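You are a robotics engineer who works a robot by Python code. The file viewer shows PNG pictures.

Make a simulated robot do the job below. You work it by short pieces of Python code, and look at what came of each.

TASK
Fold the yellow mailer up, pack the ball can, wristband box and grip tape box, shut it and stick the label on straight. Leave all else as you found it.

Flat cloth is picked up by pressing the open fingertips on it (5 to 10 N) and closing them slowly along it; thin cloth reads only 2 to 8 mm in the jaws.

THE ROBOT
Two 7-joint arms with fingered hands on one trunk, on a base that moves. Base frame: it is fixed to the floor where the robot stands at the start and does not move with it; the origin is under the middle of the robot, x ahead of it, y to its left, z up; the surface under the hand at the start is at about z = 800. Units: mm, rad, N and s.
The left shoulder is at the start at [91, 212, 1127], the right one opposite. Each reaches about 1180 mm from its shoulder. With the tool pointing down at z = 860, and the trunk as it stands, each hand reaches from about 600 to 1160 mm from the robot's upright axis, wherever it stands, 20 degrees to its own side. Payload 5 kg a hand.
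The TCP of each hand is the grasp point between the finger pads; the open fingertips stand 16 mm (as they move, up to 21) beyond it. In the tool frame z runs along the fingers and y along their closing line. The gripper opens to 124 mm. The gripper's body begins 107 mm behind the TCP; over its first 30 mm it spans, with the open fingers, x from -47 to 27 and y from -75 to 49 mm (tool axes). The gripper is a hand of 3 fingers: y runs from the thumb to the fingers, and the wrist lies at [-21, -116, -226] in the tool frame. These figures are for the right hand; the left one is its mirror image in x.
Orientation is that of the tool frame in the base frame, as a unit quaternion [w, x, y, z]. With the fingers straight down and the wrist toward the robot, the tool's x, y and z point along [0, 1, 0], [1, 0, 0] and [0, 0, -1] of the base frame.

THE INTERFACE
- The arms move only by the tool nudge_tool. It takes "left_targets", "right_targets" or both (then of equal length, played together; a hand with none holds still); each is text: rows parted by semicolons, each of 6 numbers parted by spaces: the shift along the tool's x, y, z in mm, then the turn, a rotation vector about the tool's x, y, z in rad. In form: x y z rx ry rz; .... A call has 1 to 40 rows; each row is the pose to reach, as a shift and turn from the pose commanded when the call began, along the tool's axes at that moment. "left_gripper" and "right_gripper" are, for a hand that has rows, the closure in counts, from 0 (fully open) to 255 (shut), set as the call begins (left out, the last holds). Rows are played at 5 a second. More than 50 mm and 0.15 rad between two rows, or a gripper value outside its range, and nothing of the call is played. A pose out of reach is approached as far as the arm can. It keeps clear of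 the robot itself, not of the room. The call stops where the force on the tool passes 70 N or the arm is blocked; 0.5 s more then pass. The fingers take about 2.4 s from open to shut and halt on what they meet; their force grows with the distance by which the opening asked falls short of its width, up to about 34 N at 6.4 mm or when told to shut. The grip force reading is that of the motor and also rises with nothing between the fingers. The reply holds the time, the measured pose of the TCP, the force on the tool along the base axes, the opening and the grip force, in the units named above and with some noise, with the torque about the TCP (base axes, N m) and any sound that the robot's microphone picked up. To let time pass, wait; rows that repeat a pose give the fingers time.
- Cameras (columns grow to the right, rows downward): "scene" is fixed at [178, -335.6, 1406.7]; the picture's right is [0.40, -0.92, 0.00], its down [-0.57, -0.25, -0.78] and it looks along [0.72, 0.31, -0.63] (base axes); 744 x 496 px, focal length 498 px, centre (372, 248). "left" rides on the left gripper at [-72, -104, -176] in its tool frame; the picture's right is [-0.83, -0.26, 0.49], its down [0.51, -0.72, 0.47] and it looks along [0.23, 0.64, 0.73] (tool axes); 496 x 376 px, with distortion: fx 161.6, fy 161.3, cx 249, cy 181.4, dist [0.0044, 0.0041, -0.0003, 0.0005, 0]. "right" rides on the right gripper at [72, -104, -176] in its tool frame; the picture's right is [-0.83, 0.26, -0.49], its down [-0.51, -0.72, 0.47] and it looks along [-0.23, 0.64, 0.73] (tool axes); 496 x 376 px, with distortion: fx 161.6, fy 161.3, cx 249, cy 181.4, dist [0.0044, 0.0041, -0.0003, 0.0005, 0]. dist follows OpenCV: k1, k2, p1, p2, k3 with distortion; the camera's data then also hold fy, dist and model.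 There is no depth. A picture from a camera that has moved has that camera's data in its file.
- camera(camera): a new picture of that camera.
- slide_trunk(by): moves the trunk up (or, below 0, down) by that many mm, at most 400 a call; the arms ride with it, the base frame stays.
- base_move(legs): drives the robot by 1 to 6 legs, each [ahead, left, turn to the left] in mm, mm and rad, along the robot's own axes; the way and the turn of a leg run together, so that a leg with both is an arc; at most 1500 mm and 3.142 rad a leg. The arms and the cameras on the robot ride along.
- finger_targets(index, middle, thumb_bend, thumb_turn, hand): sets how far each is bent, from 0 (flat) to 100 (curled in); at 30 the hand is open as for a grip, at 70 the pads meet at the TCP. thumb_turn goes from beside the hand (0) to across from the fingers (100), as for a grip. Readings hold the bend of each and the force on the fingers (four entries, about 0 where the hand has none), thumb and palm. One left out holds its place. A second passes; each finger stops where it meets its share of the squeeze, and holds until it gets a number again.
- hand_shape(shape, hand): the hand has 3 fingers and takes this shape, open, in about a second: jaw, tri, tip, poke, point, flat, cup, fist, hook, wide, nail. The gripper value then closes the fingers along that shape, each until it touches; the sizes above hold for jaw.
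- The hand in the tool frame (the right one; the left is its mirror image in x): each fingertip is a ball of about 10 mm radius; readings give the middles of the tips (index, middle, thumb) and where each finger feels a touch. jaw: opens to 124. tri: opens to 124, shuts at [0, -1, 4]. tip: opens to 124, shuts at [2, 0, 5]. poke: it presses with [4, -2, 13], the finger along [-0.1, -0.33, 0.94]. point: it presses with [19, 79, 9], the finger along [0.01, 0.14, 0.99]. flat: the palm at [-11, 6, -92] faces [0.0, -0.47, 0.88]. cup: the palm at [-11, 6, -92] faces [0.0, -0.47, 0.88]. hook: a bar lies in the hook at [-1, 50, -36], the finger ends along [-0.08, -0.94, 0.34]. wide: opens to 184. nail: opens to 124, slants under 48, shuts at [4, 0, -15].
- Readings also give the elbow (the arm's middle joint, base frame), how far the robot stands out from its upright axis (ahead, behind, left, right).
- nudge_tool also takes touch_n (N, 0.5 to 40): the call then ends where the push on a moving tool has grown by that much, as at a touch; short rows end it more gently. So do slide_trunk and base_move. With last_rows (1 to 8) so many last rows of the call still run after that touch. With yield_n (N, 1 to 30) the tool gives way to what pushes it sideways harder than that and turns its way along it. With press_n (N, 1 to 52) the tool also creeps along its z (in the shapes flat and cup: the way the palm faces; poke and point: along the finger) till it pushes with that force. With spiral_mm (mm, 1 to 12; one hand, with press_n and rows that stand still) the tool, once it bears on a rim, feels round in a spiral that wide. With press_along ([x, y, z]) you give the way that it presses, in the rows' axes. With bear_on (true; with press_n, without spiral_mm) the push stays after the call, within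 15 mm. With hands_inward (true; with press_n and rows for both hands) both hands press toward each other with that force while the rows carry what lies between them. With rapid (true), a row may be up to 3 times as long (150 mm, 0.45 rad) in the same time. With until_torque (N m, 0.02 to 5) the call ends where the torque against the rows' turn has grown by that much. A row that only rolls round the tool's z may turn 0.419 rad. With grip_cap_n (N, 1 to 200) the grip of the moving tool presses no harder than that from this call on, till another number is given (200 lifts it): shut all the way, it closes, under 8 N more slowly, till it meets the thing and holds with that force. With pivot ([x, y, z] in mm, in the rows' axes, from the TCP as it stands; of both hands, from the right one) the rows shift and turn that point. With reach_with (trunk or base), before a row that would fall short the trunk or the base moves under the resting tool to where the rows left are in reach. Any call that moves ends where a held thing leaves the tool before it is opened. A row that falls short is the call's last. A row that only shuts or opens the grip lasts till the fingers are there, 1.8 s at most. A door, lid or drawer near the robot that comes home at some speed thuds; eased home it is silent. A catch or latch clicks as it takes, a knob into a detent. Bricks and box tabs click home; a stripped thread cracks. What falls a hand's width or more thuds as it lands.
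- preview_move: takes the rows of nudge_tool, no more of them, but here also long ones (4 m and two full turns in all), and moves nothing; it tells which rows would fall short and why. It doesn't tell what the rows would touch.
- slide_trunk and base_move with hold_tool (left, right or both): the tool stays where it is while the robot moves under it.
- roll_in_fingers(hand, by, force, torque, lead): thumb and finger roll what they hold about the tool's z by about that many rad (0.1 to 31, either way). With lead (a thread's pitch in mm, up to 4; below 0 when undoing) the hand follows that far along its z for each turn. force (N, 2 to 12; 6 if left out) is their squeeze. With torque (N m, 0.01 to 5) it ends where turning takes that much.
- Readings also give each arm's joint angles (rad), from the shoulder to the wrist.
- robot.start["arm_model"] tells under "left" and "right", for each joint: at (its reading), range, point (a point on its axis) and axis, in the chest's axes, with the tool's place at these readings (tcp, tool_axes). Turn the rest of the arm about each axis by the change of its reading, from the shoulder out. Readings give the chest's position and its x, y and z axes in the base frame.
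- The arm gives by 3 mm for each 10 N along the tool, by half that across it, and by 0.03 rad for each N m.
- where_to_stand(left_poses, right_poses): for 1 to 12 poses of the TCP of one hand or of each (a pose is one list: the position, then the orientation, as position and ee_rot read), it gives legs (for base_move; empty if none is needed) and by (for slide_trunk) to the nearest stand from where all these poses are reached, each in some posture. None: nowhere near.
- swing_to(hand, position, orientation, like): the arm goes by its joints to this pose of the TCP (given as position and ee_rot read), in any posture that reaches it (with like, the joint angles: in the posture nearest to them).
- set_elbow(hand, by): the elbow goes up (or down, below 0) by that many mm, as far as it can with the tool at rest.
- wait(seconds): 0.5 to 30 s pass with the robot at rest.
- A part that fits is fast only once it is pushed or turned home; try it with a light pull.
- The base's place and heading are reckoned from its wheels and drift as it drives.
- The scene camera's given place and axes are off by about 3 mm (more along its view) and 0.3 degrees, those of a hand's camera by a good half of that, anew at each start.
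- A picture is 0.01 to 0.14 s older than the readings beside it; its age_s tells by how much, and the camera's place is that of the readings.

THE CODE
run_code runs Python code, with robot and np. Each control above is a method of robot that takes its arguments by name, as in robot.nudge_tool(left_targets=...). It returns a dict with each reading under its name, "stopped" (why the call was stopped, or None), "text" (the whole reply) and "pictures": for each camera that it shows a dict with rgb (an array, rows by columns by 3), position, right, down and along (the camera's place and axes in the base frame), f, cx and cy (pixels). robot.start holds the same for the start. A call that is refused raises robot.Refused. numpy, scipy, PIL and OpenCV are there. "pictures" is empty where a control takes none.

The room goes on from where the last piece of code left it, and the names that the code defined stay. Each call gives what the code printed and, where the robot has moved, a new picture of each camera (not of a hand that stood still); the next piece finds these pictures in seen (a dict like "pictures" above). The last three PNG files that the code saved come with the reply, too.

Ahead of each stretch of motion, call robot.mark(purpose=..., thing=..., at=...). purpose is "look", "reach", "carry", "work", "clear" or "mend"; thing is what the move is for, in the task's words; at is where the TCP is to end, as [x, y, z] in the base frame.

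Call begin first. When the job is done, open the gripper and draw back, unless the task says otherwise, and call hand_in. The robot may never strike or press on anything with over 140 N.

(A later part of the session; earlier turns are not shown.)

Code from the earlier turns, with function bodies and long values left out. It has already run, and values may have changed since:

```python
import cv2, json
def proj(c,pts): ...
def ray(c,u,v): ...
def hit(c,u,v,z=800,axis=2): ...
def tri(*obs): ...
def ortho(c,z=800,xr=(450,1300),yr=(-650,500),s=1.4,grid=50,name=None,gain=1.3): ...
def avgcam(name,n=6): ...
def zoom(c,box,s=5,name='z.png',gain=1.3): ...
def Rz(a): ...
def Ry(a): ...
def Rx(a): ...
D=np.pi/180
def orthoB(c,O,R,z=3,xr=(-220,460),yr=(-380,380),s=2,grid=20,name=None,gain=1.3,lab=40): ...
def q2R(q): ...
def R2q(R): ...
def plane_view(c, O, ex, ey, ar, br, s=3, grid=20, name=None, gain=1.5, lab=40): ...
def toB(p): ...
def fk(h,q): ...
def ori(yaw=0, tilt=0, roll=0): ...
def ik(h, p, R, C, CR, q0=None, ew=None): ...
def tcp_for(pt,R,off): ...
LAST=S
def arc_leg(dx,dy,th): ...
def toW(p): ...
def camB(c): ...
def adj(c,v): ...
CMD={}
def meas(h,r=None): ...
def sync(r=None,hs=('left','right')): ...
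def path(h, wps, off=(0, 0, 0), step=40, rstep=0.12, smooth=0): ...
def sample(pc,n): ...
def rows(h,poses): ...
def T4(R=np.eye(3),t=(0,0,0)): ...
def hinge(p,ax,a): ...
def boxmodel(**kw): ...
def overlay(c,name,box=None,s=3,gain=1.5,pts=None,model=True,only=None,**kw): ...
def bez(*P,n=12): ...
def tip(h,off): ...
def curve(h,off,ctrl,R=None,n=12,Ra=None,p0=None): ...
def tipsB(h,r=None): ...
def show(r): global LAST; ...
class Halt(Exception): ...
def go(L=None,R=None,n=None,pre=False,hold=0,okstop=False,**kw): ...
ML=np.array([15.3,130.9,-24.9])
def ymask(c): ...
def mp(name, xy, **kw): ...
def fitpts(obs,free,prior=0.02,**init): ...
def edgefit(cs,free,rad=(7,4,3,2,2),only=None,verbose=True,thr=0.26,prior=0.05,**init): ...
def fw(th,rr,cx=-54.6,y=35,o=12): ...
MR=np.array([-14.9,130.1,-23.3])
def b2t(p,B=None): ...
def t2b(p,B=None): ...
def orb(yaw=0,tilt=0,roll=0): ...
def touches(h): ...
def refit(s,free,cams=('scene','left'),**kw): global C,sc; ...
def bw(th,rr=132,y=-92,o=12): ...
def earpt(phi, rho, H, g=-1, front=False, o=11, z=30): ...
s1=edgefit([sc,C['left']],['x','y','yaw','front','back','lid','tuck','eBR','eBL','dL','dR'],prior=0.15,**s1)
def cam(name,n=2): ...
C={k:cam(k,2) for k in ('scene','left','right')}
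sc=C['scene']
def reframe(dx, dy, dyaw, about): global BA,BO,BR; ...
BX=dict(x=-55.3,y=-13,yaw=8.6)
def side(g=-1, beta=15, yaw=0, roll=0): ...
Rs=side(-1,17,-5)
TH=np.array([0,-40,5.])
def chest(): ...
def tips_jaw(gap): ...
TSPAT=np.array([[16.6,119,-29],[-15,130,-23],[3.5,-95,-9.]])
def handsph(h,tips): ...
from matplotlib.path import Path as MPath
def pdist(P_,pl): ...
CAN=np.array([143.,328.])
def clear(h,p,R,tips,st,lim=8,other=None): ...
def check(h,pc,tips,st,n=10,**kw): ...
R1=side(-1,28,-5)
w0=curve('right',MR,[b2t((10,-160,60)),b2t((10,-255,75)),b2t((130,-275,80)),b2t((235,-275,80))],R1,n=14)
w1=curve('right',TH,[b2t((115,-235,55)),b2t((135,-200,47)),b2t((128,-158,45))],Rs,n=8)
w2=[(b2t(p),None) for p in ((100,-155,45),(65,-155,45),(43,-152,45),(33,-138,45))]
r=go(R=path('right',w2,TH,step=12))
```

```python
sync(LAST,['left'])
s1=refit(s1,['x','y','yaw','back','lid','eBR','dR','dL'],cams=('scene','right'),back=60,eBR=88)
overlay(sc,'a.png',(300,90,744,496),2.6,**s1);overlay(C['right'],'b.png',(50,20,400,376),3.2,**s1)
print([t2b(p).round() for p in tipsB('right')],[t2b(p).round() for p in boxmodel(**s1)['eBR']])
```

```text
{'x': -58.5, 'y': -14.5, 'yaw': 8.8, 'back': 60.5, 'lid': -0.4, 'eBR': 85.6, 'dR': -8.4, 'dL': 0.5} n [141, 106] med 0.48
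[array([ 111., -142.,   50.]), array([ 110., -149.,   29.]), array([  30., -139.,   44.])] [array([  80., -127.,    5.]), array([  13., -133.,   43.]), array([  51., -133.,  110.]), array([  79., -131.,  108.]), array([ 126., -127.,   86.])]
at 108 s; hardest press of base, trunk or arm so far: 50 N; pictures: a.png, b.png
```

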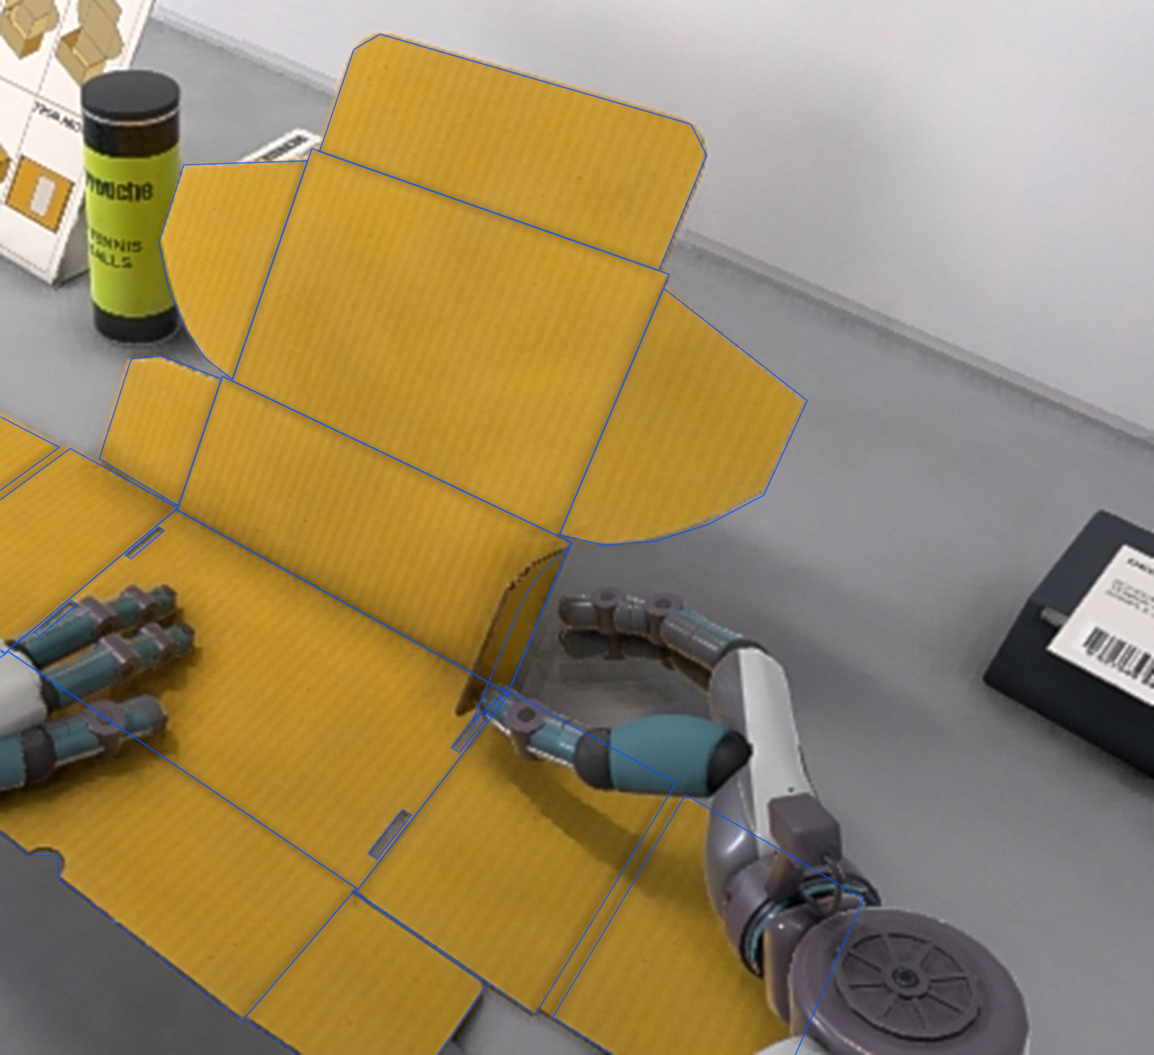

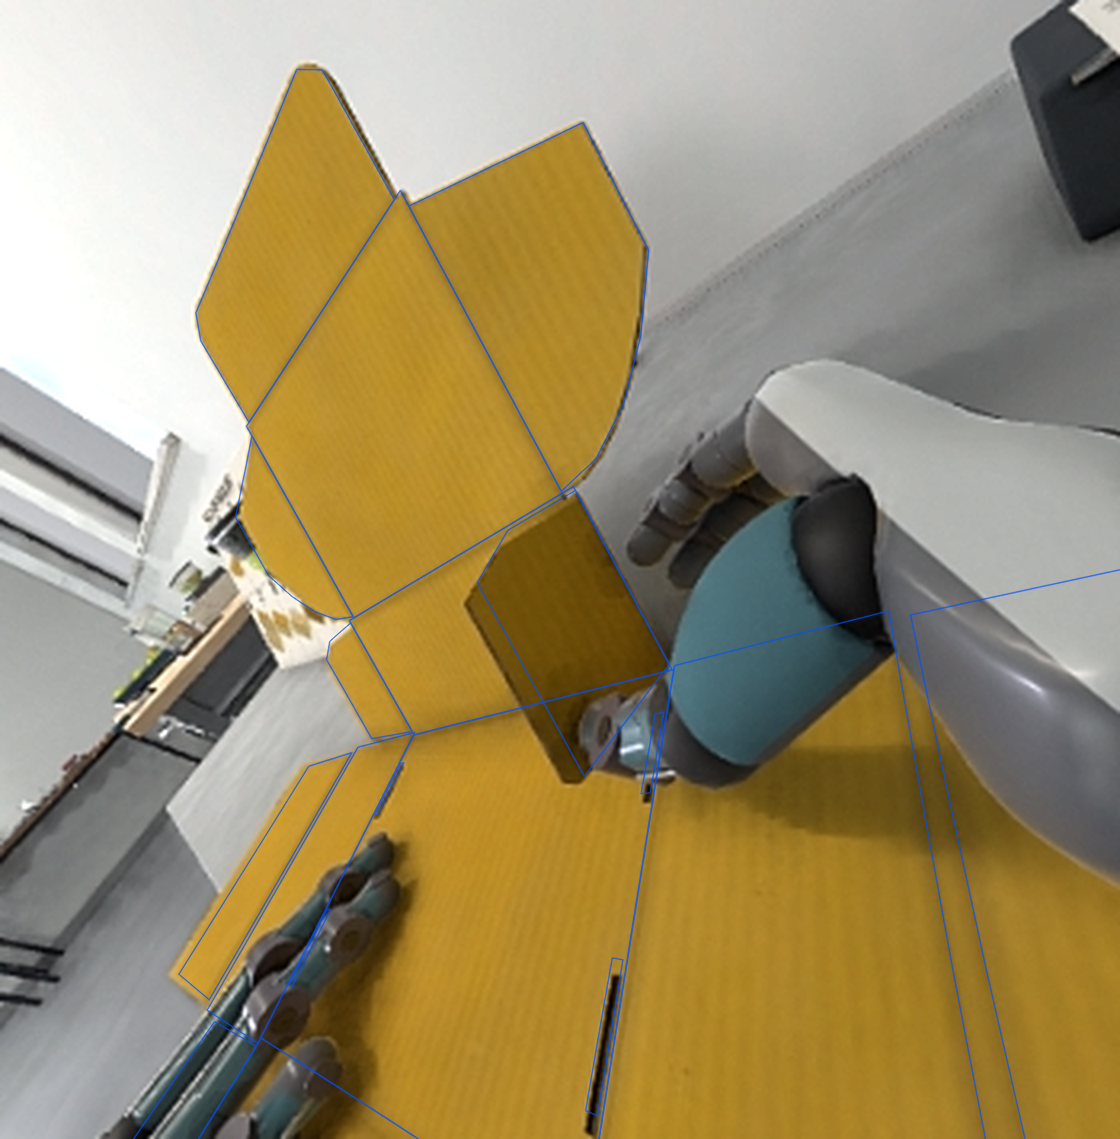

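```python
BX=dict(x=-58.5,y=-14.5,yaw=8.8)
def wallpose(th,a,n,y,beta=15,yaw=-3):
    t=th*D;return b2t((81+a*np.cos(t)+n*np.sin(t),y,1+a*np.sin(t)-n*np.cos(t))),side(-1,beta,yaw,90-th)
w=[wallpose(63,60,-19,-142),wallpose(63,60,-21,-120),wallpose(72,55,-26,-100)]
for (p,R),th,ph in zip(w,(61,63,71),(93,112,132)): print(clear('right',p,R,tips_jaw(60),{**s1,'back':th,'eBR':ph}))
p,R=wallpose(80,52,0,-97);print(clear('right',p,R,tips_jaw(4),{**s1,'back':80,'eBR':172}))
pl=tip('left',ML)
robot.mark(purpose='work',thing='yellow mailer',at=toW(p).tolist())
r=go(path('left',[(pl+[0,0,-17],None)],ML),path('right',w,step=12));print(touches('right'))
r=go(R=path('right',[(p,R)]),n=6,right_gripper=255,grip_cap_n=10);print(touches('right'))
```

```text
['eBR:thT -2']
['eBR:thT -3']
['back:idxT 2', 'eBR:idxK 3']
['back:thT 0', 'eBR:thT -5']
t=110.0 stop=None
 left: B[-182.1   43.7  -69.4] F[-1.8  5.8 15.7] gap 0.0 g 0.1 elb[-604.  438.    4.] ff[5.1, 9.8, 0.0, 0.0, 1.1, 0.0] tips[[-86, 33, 10], [-73, 66, 9], [-140, 5, 15]]
 right: B[  31.9 -107.6   63.6] F[ 4.4 -9.7  3.7] gap 61.7 g 0.1 elb[-489. -373.  137.] ff[9.7, 0.5, 0.0, 0.0, 0.8, 0.0] tips[[73, -97, 58], [66, -105, 36], [-8, -107, 75]]
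   left_touch [[-16.2, 116.7, -26.4], [17.8, 131.1, -20.4], [-30.4, 5.2, -78.6]]
   right_touch [[10.2, 39.5, 11.2], [-10.0, 38.6, 15.7], [2.6, -37.9, 12.6]]
  off by left [0.3 0.7 6.1]
  off by right [ 2.7 -5.5  2.3]
[[70.0, -91.0, 58.0], [63.0, -93.0, 39.0], [-5.0, -98.0, 74.0]]
t=111.7 stop=None
 left: B[-180.    44.4  -67.8] F[-0.4  7.6 19.1] gap 119.0 g 0.1 elb[-603.  438.    2.] ff[5.7, 12.7, 0.1, 0.0, 1.0, 0.0] tips[[-85, 32, 11], [-72, 65, 10], [-139, 6, 17]]
 right: B[  47.4 -101.    53.4] F[  5.3 -11.    2.8] gap 55.0 g 0.0 elb[-482. -346.  122.] ff[10.9, 0.0, 0.0, 0.0, 0.5, 0.0] tips[[78, -91, 55], [85, -97, 30], [8, -100, 60]]
   left_touch [[-15.6, 115.2, -24.2], [14.9, 127.7, -17.6], [-29.9, 4.3, -78.0]]
   right_touch [[10.1, 30.1, 11.1], None, [5.9, -45.3, 15.9]]
  off by right [ 2.1 -4.4  1.2]
[[77.0, -85.0, 55.0], None, [2.0, -88.0, 63.0]]
at 112 s; hardest press of base, trunk or arm so far: 50 N; pictures: scene, right, left
```

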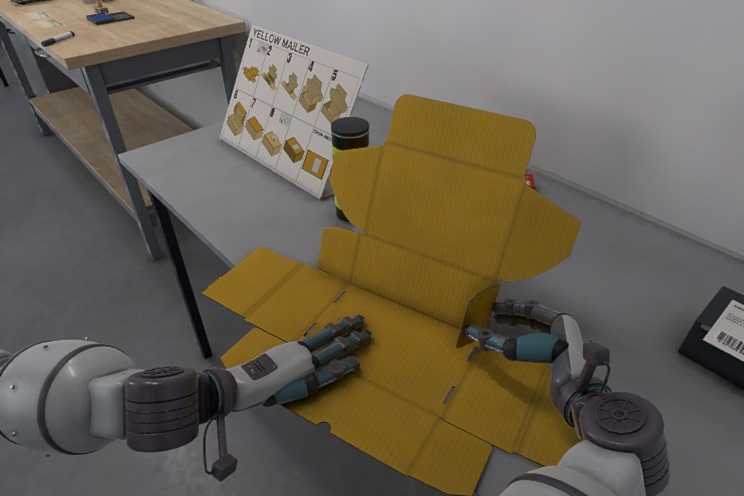

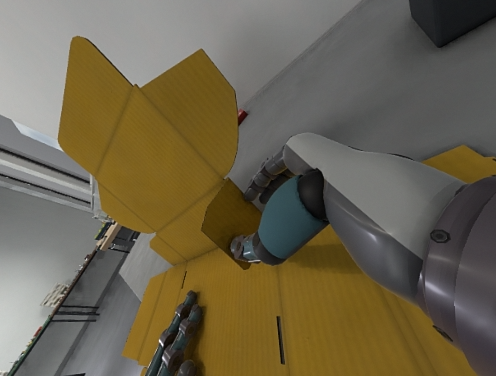

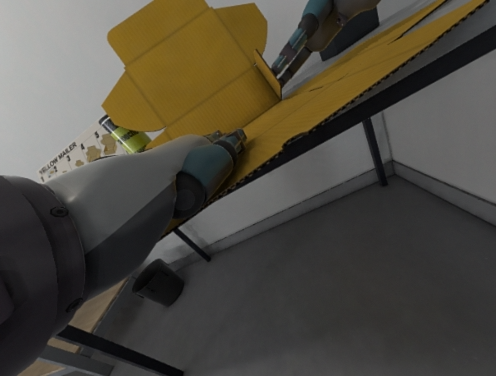

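```python
C={k:cam(k,2) for k in ('scene','left','right')};sc=C['scene']
obs=[(sc,'iL',(76,330),(261,247)),(sc,'iL',(-76,330),(202,292)),(sc,'dR',(301,-207),(581,223)),(sc,'dR',(246,-207),(570,256)),(sc,'tuck',(411,-106),(532,124)),(sc,'tuck',(411,106),(400,96)),(sc,'dL',(301,207),(333,151)),(sc,'slotR-1',(-43,-122.5),(450,395)),(sc,'slotL1',(43,122.5),(340,296)),(sc,'eBR',(85,-203),(457,348)),(sc,'eBL',(162,203),(324,230)),(sc,'eBL',(85,203),(318,268))]
s1=fitpts(obs,['x','y','yaw','back','lid','eBR','dR','dL','eBL'],prior=0.1,**{**s1,'back':70})
s1=edgefit([sc,C['left'],C['right']],['x','y','yaw','front','back','lid','tuck','eBR','eBL','dL','dR'],prior=0.15,**s1)
overlay(sc,'a.png',(190,70,744,496),2.6,**s1);overlay(C['right'],'b.png',(150,130,330,310),7,**s1)
BX={k:s1[k] for k in ('x','y','yaw')}
print([t2b(p).round() for p in tipsB('right')],[t2b(p).round() for p in boxmodel(**s1)['eBR']],[t2b(p).round() for p in touches('right') if p],boxmodel(**s1)['base'].round(),[t2b(p).round() for p in tipsB('left')])
```

```text
{'x': -57.0, 'y': 5.6, 'yaw': 16.8, 'back': 67.4, 'lid': -0.6, 'eBR': 104.8, 'dR': -8.8, 'dL': 2.6, 'eBL': -3.4} res [1.3, 2.9, 2.2, 0.9, 2.5, 0.8, 0.1, 0.8, 0.4, 0.1, 2.8, 1.9]
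{'x': -57.2, 'y': 4.3, 'yaw': 17.1, 'front': 9.5, 'back': 67.2, 'lid': -1.3, 'tuck': 3.6, 'eBR': 108.1, 'eBL': -2.7, 'dL': -0.9, 'dR': -8.5} n [124, 89, 106] med 0.51
[array([ 101., -131.,   55.]), array([ 106., -139.,   30.]), array([  31., -119.,   60.])] [array([  82., -126.,    5.]), array([  15., -102.,   34.]), array([  45., -102.,  105.]), array([  71., -110.,  107.]), array([ 119., -126.,   91.])] [array([ 102., -125.,   55.]), array([  29., -106.,   63.])] [[ -97. -141.    2.]
 [-172.  102.    2.]
 [ -17.  150.    2.]
 [  58.  -93.    2.]] [array([-18.,  34.,  11.]), array([ 4., 62., 10.]), array([-77.,  25.,  17.])]
at 112 s; hardest press of base, trunk or arm so far: 50 N; pictures: a.png, b.png
```

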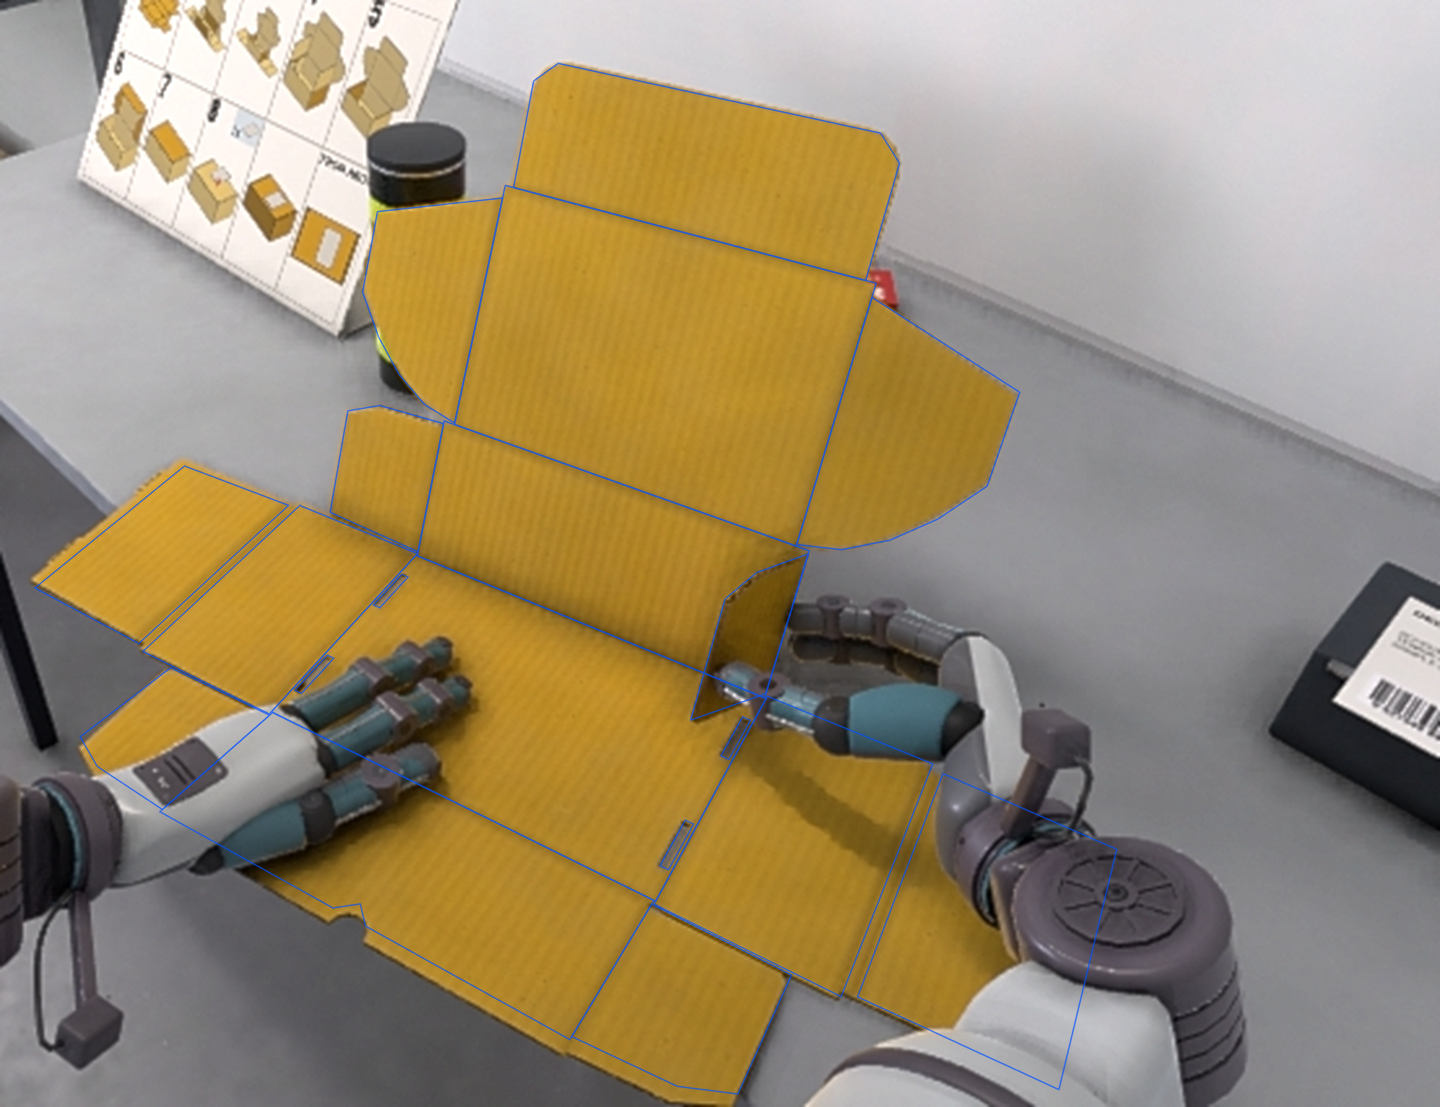

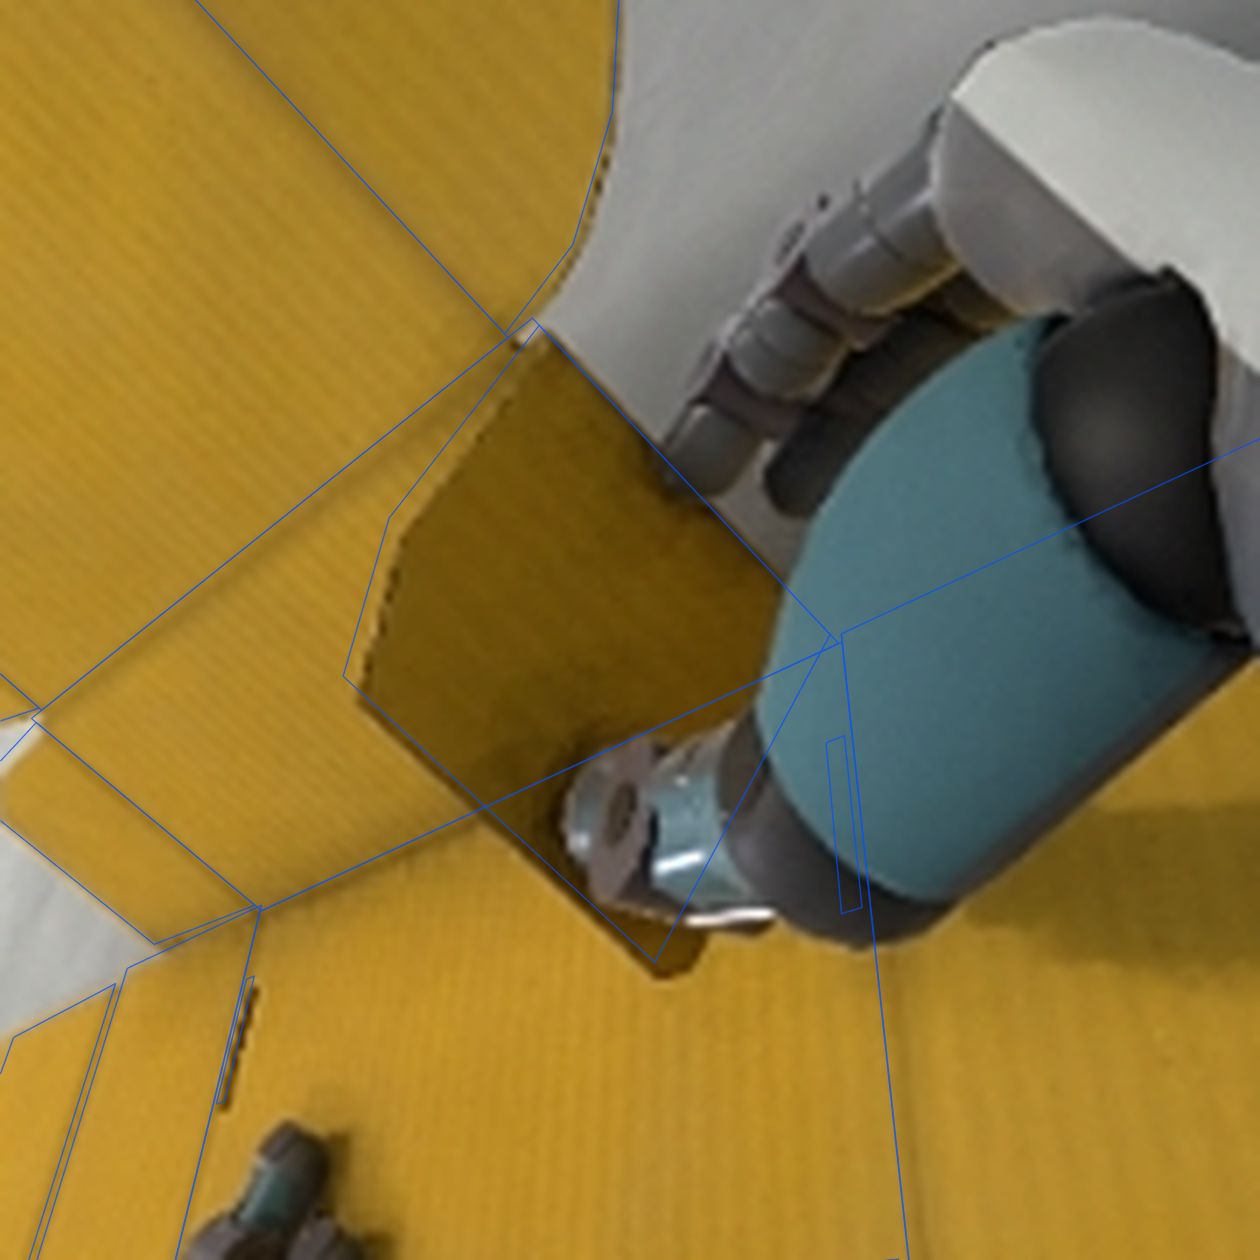

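```python
w=[wallpose(67,56,-13,-136,yaw=6)]
print(t2b(CMD['right'][0]),t2b(w[0][0]),clear('right',*w[0],tips_jaw(62),s1))
robot.mark(purpose='mend',thing='yellow mailer',at=toW(wallpose(80,54,0,-92)[0]).tolist())
r=go(R=path('right',[(CMD['right'][0]+b2t((0,-9,0))-b2t((0,0,0)),None)]+w,step=9),right_gripper=127);print([t2b(p).round() for p in tipsB('right')])
r=go(R=path('right',[wallpose(67,56,-14,-112,yaw=6),wallpose(68,56,-16,-94,yaw=4)],step=8),touch_n=5);print([t2b(p).round() for p in tipsB('right')],touches('right'))
```

```text
[  68.31367459 -126.56700402   52.21000316] [  90.9143801  -136.           57.62777646] []
t=114.1 stop=None
 left: B[-179.8   44.6  -67.4] F[ 0.8  6.7 19.8] gap 119.0 g 0.0 elb[-603.  437.    5.] ff[4.7, 13.7, 0.1, 0.1, 1.2, 0.1] tips[[-85, 33, 11], [-72, 64, 10], [-139, 4, 17]]
 right: B[ 68.9 -98.7  57.6] F[ 0.1 -0.2 -0.7] gap 63.3 g 0.1 elb[-367. -322.  174.] ff[0.1, 0.1, 0.1, 0.0, 0.6, 0.0] tips[[103, -77, 47], [98, -86, 27], [30, -111, 74]]
   left_touch [[-16.5, 115.3, -23.2], [14.1, 127.9, -17.7], [-30.1, 4.9, -78.1]]
   right_touch [None, None, [5.0, -50.3, 15.7]]
[array([ 129., -125.,   47.]), array([ 122., -132.,   27.]), array([  49., -136.,   74.])]
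t=116.2 stop=None
 left: B[-180.4   44.4  -67.6] F[-0.1  5.4 19.6] gap 0.1 g 0.1 elb[-603.  437.    5.] ff[3.9, 13.7, 0.1, 0.0, 1.6, 0.0] tips[[-85, 33, 10], [-71, 64, 10], [-139, 4, 16]]
 right: B[ 52.7 -59.6  59.2] F[ 0.3 -0.2  0. ] gap 62.6 g 0.0 elb[-397. -326.  157.] ff[0.6, 0.0, 0.0, 0.0, 0.6, 0.0] tips[[88, -39, 50], [83, -48, 29], [15, -71, 74]]
   left_touch [[-16.9, 115.6, -23.7], [15.4, 129.1, -17.7], [-30.2, 4.0, -79.7]]
   right_touch [[11.3, 33.3, 5.1], None, [1.4, -35.9, 11.0]]
[array([126., -84.,  50.]), array([118., -91.,  29.]), array([ 47., -93.,  74.])] [[82.0, -40.0, 56.0], None, [17.0, -62.0, 71.0]]
at 116 s; hardest press of base, trunk or arm so far: 50 N; pictures: scene, right, left
```

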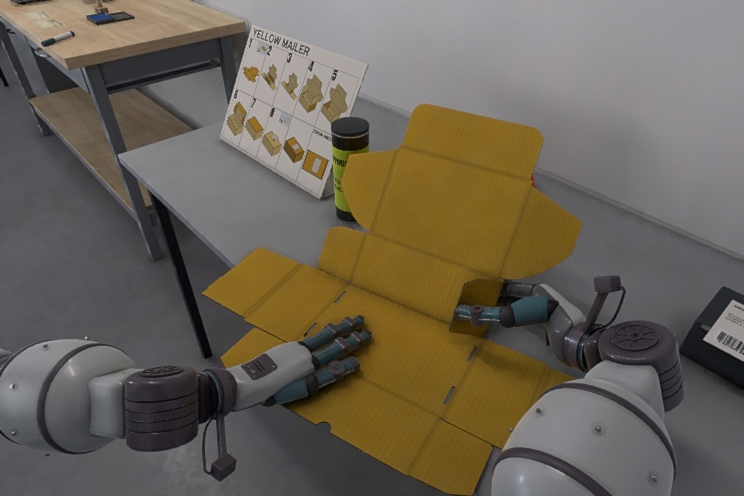

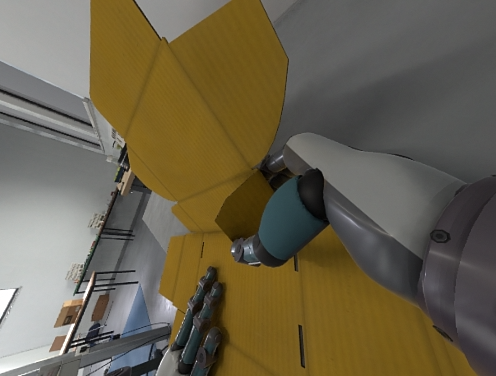

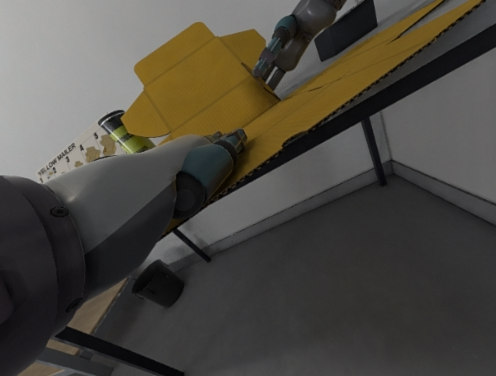

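```python
sync(LAST,['right'])
p,R=wallpose(80,54,0,-92,yaw=2)
robot.mark(purpose='work',thing='yellow mailer',at=toW(p).tolist())
r=go(R=path('right',[(p,R)]),n=7,hold=2,right_gripper=255,grip_cap_n=10);print([t2b(p).round() for p in tipsB('right')],touches('right'))
s1=refit(s1,['x','y','yaw','back','lid','eBR','dR'],cams=('scene','right','left'),back=80,eBR=160)
overlay(sc,'a.png',(380,220,620,400),5,**s1)
```

```text
t=118.5 stop=None
 left: B[-180.    44.3  -67.3] F[ 0.6  5.8 19.1] gap 0.1 g 0.1 elb[-601.  441.    5.] ff[4.4, 14.1, 0.1, 0.0, 1.2, 0.0] tips[[-86, 33, 10], [-72, 64, 10], [-139, 4, 17]]
 right: B[ 57.3 -56.8  53.5] F[1.9 0.3 0.2] gap 32.7 g 9.9 elb[-411. -313.  131.] ff[1.6, 0.3, 0.1, 0.0, 1.2, 0.0] tips[[80, -43, 56], [73, -51, 35], [35, -62, 57]]
   left_mean force [3.1, 4.78, 19.88]
   left_touch [[-16.6, 115.0, -23.5], [16.0, 128.0, -17.5], [-30.1, 3.9, -78.0]]
   right_mean force [0.54, -0.06, 0.08]
   right_touch [[10.9, 17.4, 4.5], [-12.8, 9.5, 3.0], [-1.1, -14.4, 7.4]]
[array([117., -85.,  56.]), array([108., -91.,  35.]), array([ 69., -91.,  57.])] [[73.0, -44.0, 60.0], [64.0, -55.0, 39.0], [41.0, -55.0, 53.0]]
{'x': -58.6, 'y': 3.7, 'yaw': 16.7, 'back': 70.3, 'lid': 18.2, 'eBR': 162.8, 'dR': -16.2} n [81, 51, 58] med 0.55
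at 119 s; hardest press of base, trunk or arm so far: 50 N; pictures: scene, right, left, a.png
```

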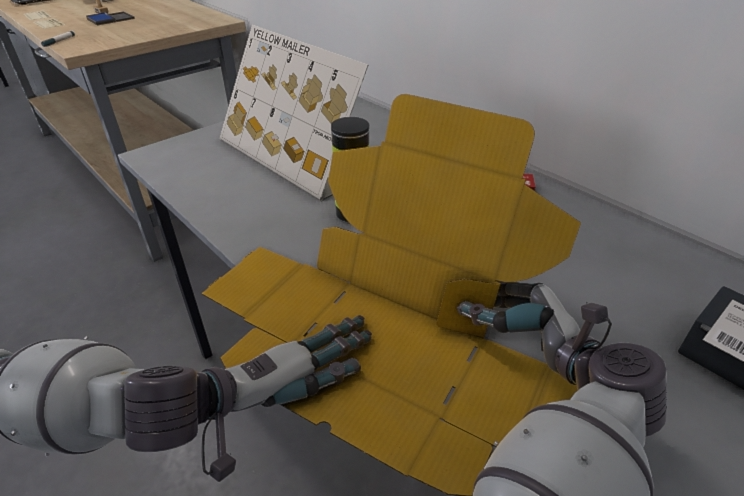

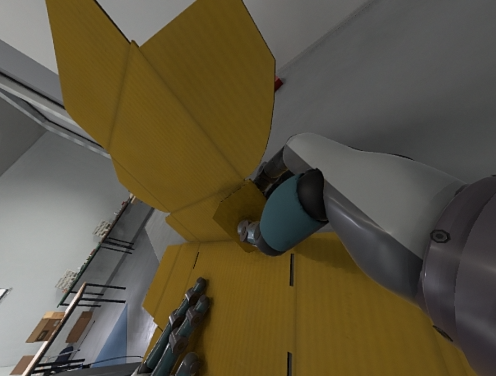

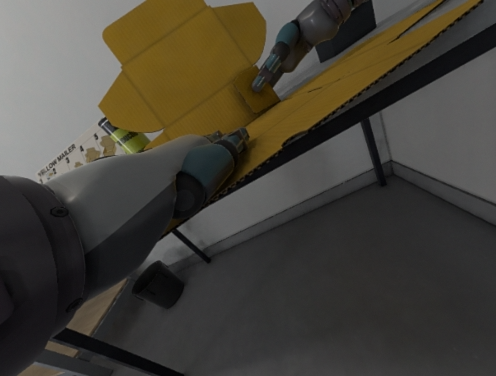

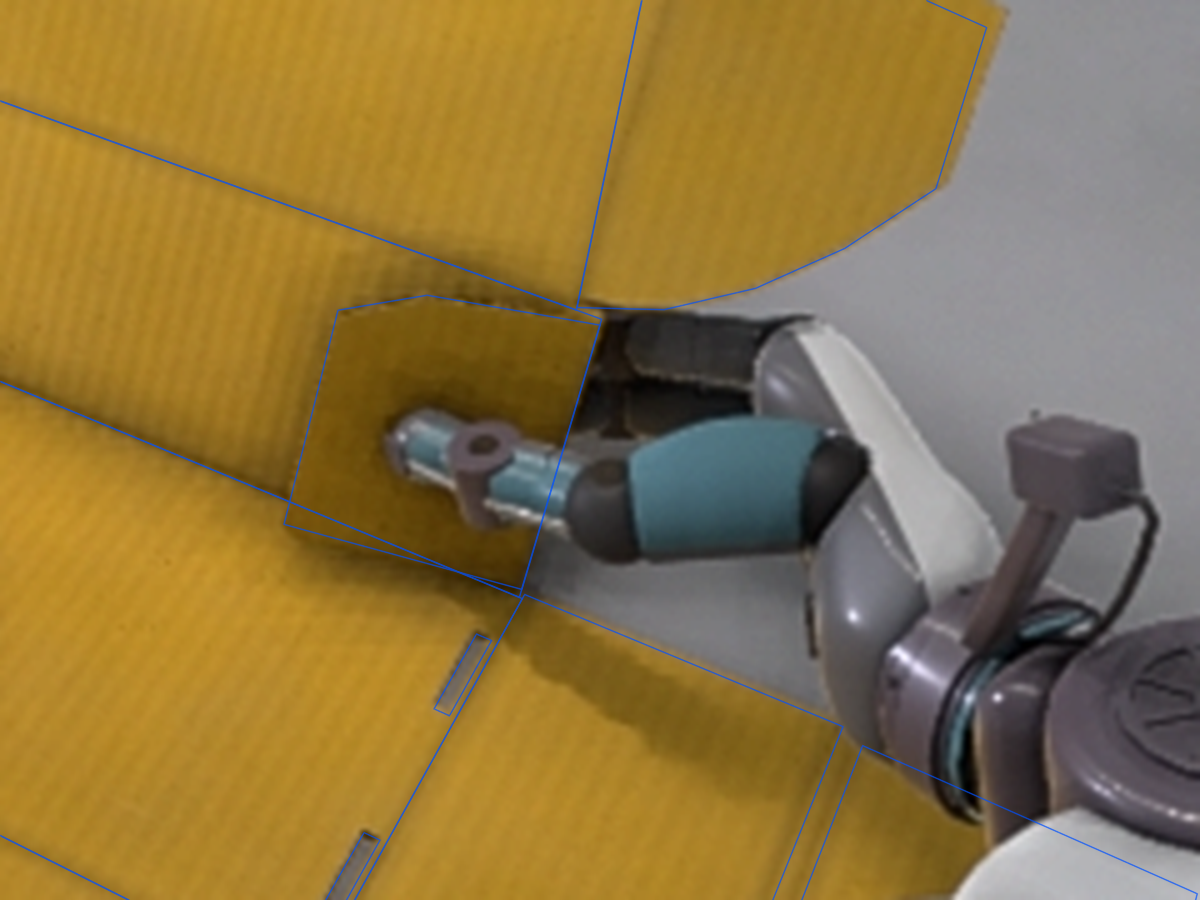

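```python
r=go(R=path('right',[(CMD['right'][0],None)]),right_gripper=250,grip_cap_n=200);print([t2b(p).round() for p in tipsB('right')],touches('right'))
s1=refit(s1,['x','y','yaw','back','lid','eBR','dR'],cams=('scene','right','left'),back=80,lid=0,dR=-8,eBR=172)
overlay(sc,'a.png',(300,80,644,400),3.5,**s1)
```

```text
t=120.5 stop=None
 left: B[-180.    44.3  -67.6] F[ 0.1  4.9 19.9] gap 0.1 g 0.1 elb[-601.  441.    6.] ff[2.5, 15.2, 0.1, 0.0, 1.2, 0.1] tips[[-85, 32, 11], [-72, 63, 9], [-140, 2, 16]]
 right: B[ 57.6 -56.8  53.3] F[1.9 1.2 0.9] gap 13.2 g 26.2 elb[-411. -313.  131.] ff[8.1, 7.3, 0.1, 0.1, 13.5, 0.1] tips[[68, -48, 59], [64, -56, 37], [46, -60, 57]]
   left_mean force [2.3, 4.93, 19.02]
   left_touch [[-16.0, 115.8, -22.9], [14.5, 128.2, -18.3], [-31.9, 4.3, -77.1]]
   right_mean force [1.73, 0.52, 0.28]
   right_touch [[8.4, 4.2, 2.4], [-14.0, 1.7, 3.1], [0.9, -3.6, 3.0]]
[array([105., -87.,  59.]), array([ 98., -93.,  37.]), array([ 80., -92.,  57.])] [[61.0, -51.0, 60.0], [57.0, -58.0, 39.0], [53.0, -55.0, 54.0]]
{'x': -58.9, 'y': 2.9, 'yaw': 16.6, 'back': 73.8, 'lid': 8.3, 'eBR': 177.9, 'dR': -16.5} n [88, 62, 56] med 0.73
at 120 s; hardest press of base, trunk or arm so far: 50 N; pictures: scene, right, left, a.png
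```

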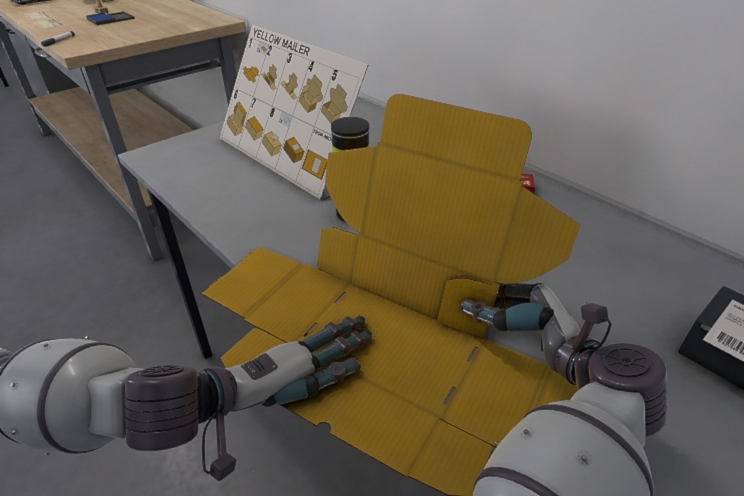

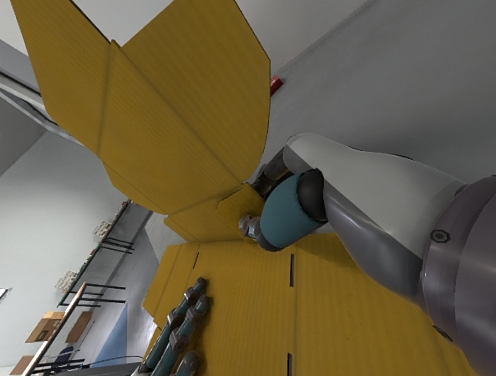

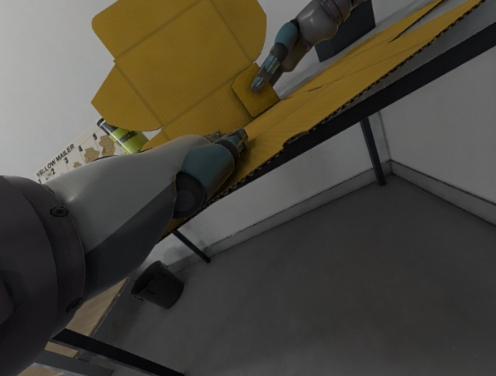

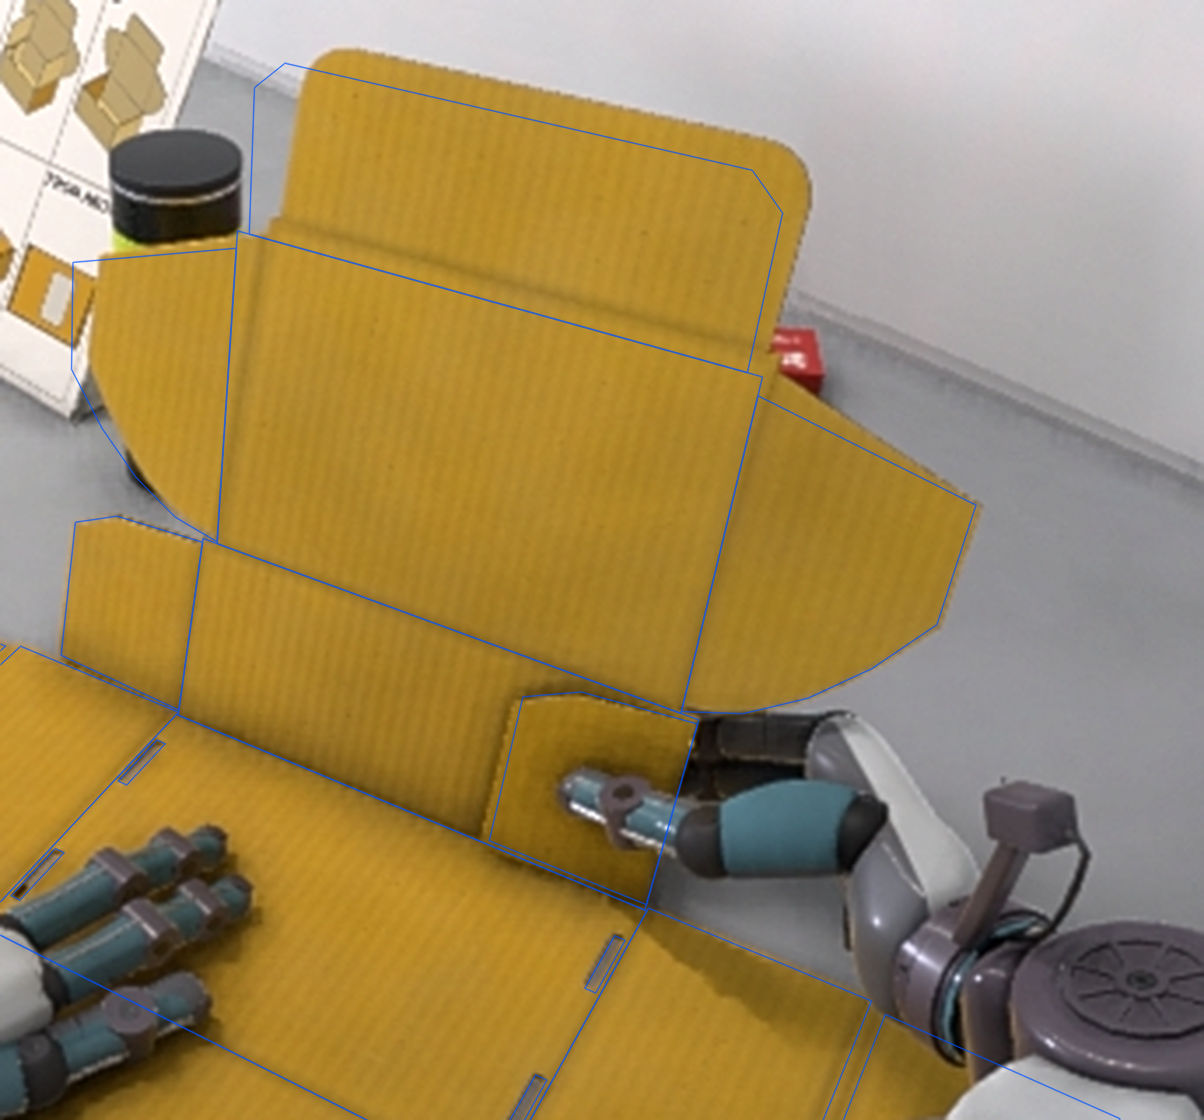

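```python
BX=dict(x=-58.6,y=3.5,yaw=16.7)
def rigid(h,B0,B1,dz=0):
    p,R=CMD[h];return (b2t(t2b(p,B0),B1)+[0,0,dz],Rz((B1['yaw']-B0['yaw'])*D)@R)
B1=dict(x=-32,y=8,yaw=-1)
wl=[rigid('left',BX,{k:BX[k]+(B1[k]-BX[k])*0.15 for k in BX},9),rigid('left',BX,B1,10)];wr=[rigid('right',BX,{k:BX[k]+(B1[k]-BX[k])*0.15 for k in BX}),rigid('right',BX,B1)]
robot.mark(purpose='mend',thing='yellow mailer',at=toW(wr[-1][0]).tolist())
r=go(path('left',wl,step=8),path('right',wr,step=8));print(touches('right'),r['stands out'])
```

```text
t=122.7 stop=None
 left: B[-138.5   81.2  -64.3] F[-4.7 -0.8 10.5] gap 0.1 g 0.0 elb[-543.  543.   39.] ff[0.2, 9.0, 0.0, 0.1, 1.0, 0.1] tips[[-51, 38, 12], [-29, 61, 10], [-115, 22, 17]]
 right: B[ 60.2 -85.1  53.3] F[1.4 0.8 0.4] gap 7.6 g 24.9 elb[-483. -344.  116.] ff[8.8, 11.8, 0.1, 0.0, 18.4, 0.0] tips[[72, -80, 58], [67, -84, 38], [48, -82, 55]]
   left_touch [None, [15.0, 127.3, -17.0], [-29.7, -5.1, -83.0]]
   right_touch [[8.4, 4.5, 2.8], [-13.7, 1.6, 3.5], [0.6, -4.7, 3.6]]
[[66.0, -80.0, 60.0], [59.0, -85.0, 39.0], [55.0, -82.0, 54.0]] [824.0, 260.0, 486.0, 579.0]
at 123 s; hardest press of base, trunk or arm so far: 50 N; pictures: scene, right, left
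```

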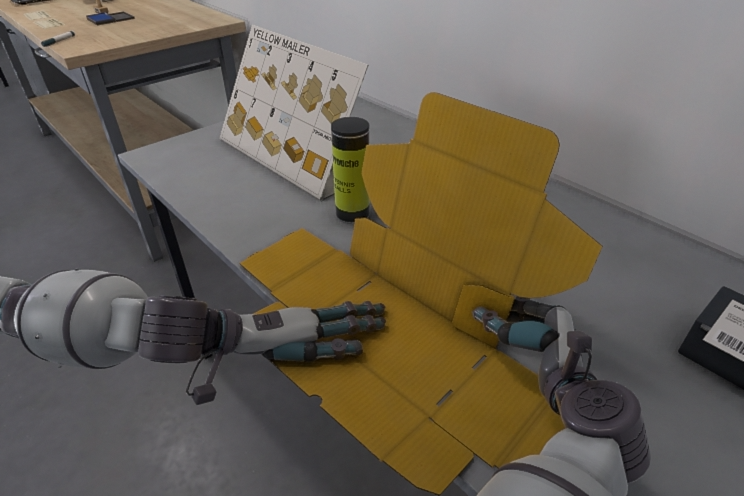

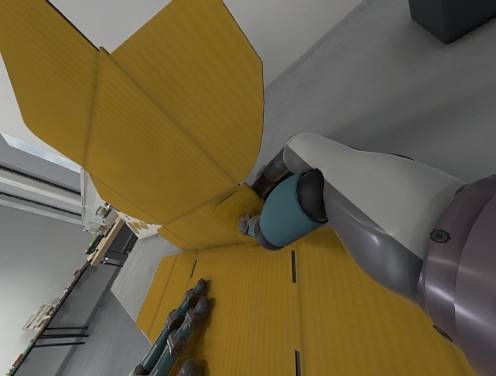

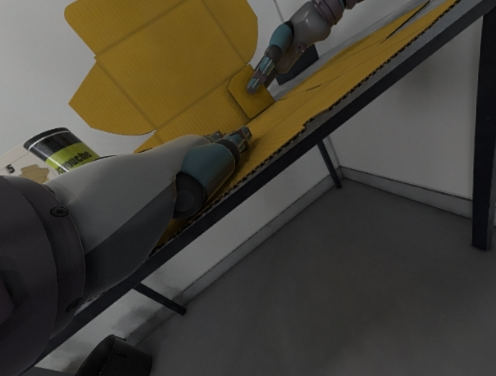

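```python
s1=refit(s1,['x','y','yaw','back','lid','front'],cams=('scene','right','left'),x=-32,y=8,yaw=0,back=75,lid=0,dR=-8,eBR=175);
s1=refit(s1,['x','y','yaw','back','lid','front','dR'],cams=('scene','right','left'));overlay(sc,'a.png',(200,80,744,496),2.4,**s1)
BX={k:s1[k] for k in ('x','y','yaw')}
ML=np.array([15.3,130.9,-24.9])
w=curve('left',ML,[b2t((-20,45,70)),b2t((-150,-20,85)),b2t((-212,-45,75)),b2t((-202,-50,8))],ori(-28,16),n=14)
go(path('left',w,ML,step=28),pre=True)
robot.mark(purpose='reach',thing='yellow mailer',at=toW(w[-1][0]-w[-1][1]@ML).tolist())
r=go(path('left',w,ML,step=28))
s1=refit(s1,['x','y','yaw','front'],cams=('scene','right','left'),front=28)
```

```text
{'x': -37.6, 'y': 2.1, 'yaw': 4.1, 'back': 74.4, 'lid': 0.1, 'front': 8.2} n [132, 71, 90] med 0.68
{'x': -37.7, 'y': 2.1, 'yaw': 4.1, 'back': 74.4, 'lid': 0.2, 'front': 8.2, 'dR': -8.7} n [131, 73, 90] med 0.66
11 every row is in reach
t=125.5 stop=None
 left: B[-347.5  -21.   -54.6] F[ 0.4 -0.7 -0.8] gap 0.1 g 0.1 elb[-605.  493.   15.] ff[0.0, 0.0, 0.1, 0.0, 0.0, 0.1] tips[[-261, -84, 7], [-235, -63, 3], [-326, -90, 20]]
 right: B[ 60.1 -84.8  52.8] F[ 0.1  0.5 -0.3] gap 8.5 g 21.7 elb[-483. -344.  116.] ff[8.7, 8.6, 0.1, 0.0, 17.5, 0.1] tips[[74, -79, 57], [63, -86, 37], [48, -82, 57]]
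   right_touch [[9.8, 5.1, 3.4], [-13.8, -1.3, 2.7], [-0.3, -6.6, 4.6]]
{'x': -34.9, 'y': -0.5, 'yaw': 3.8, 'front': 24.2} n [48, 47, 80] med 0.74
at 126 s; hardest press of base, trunk or arm so far: 50 N; pictures: scene, left, a.png
```

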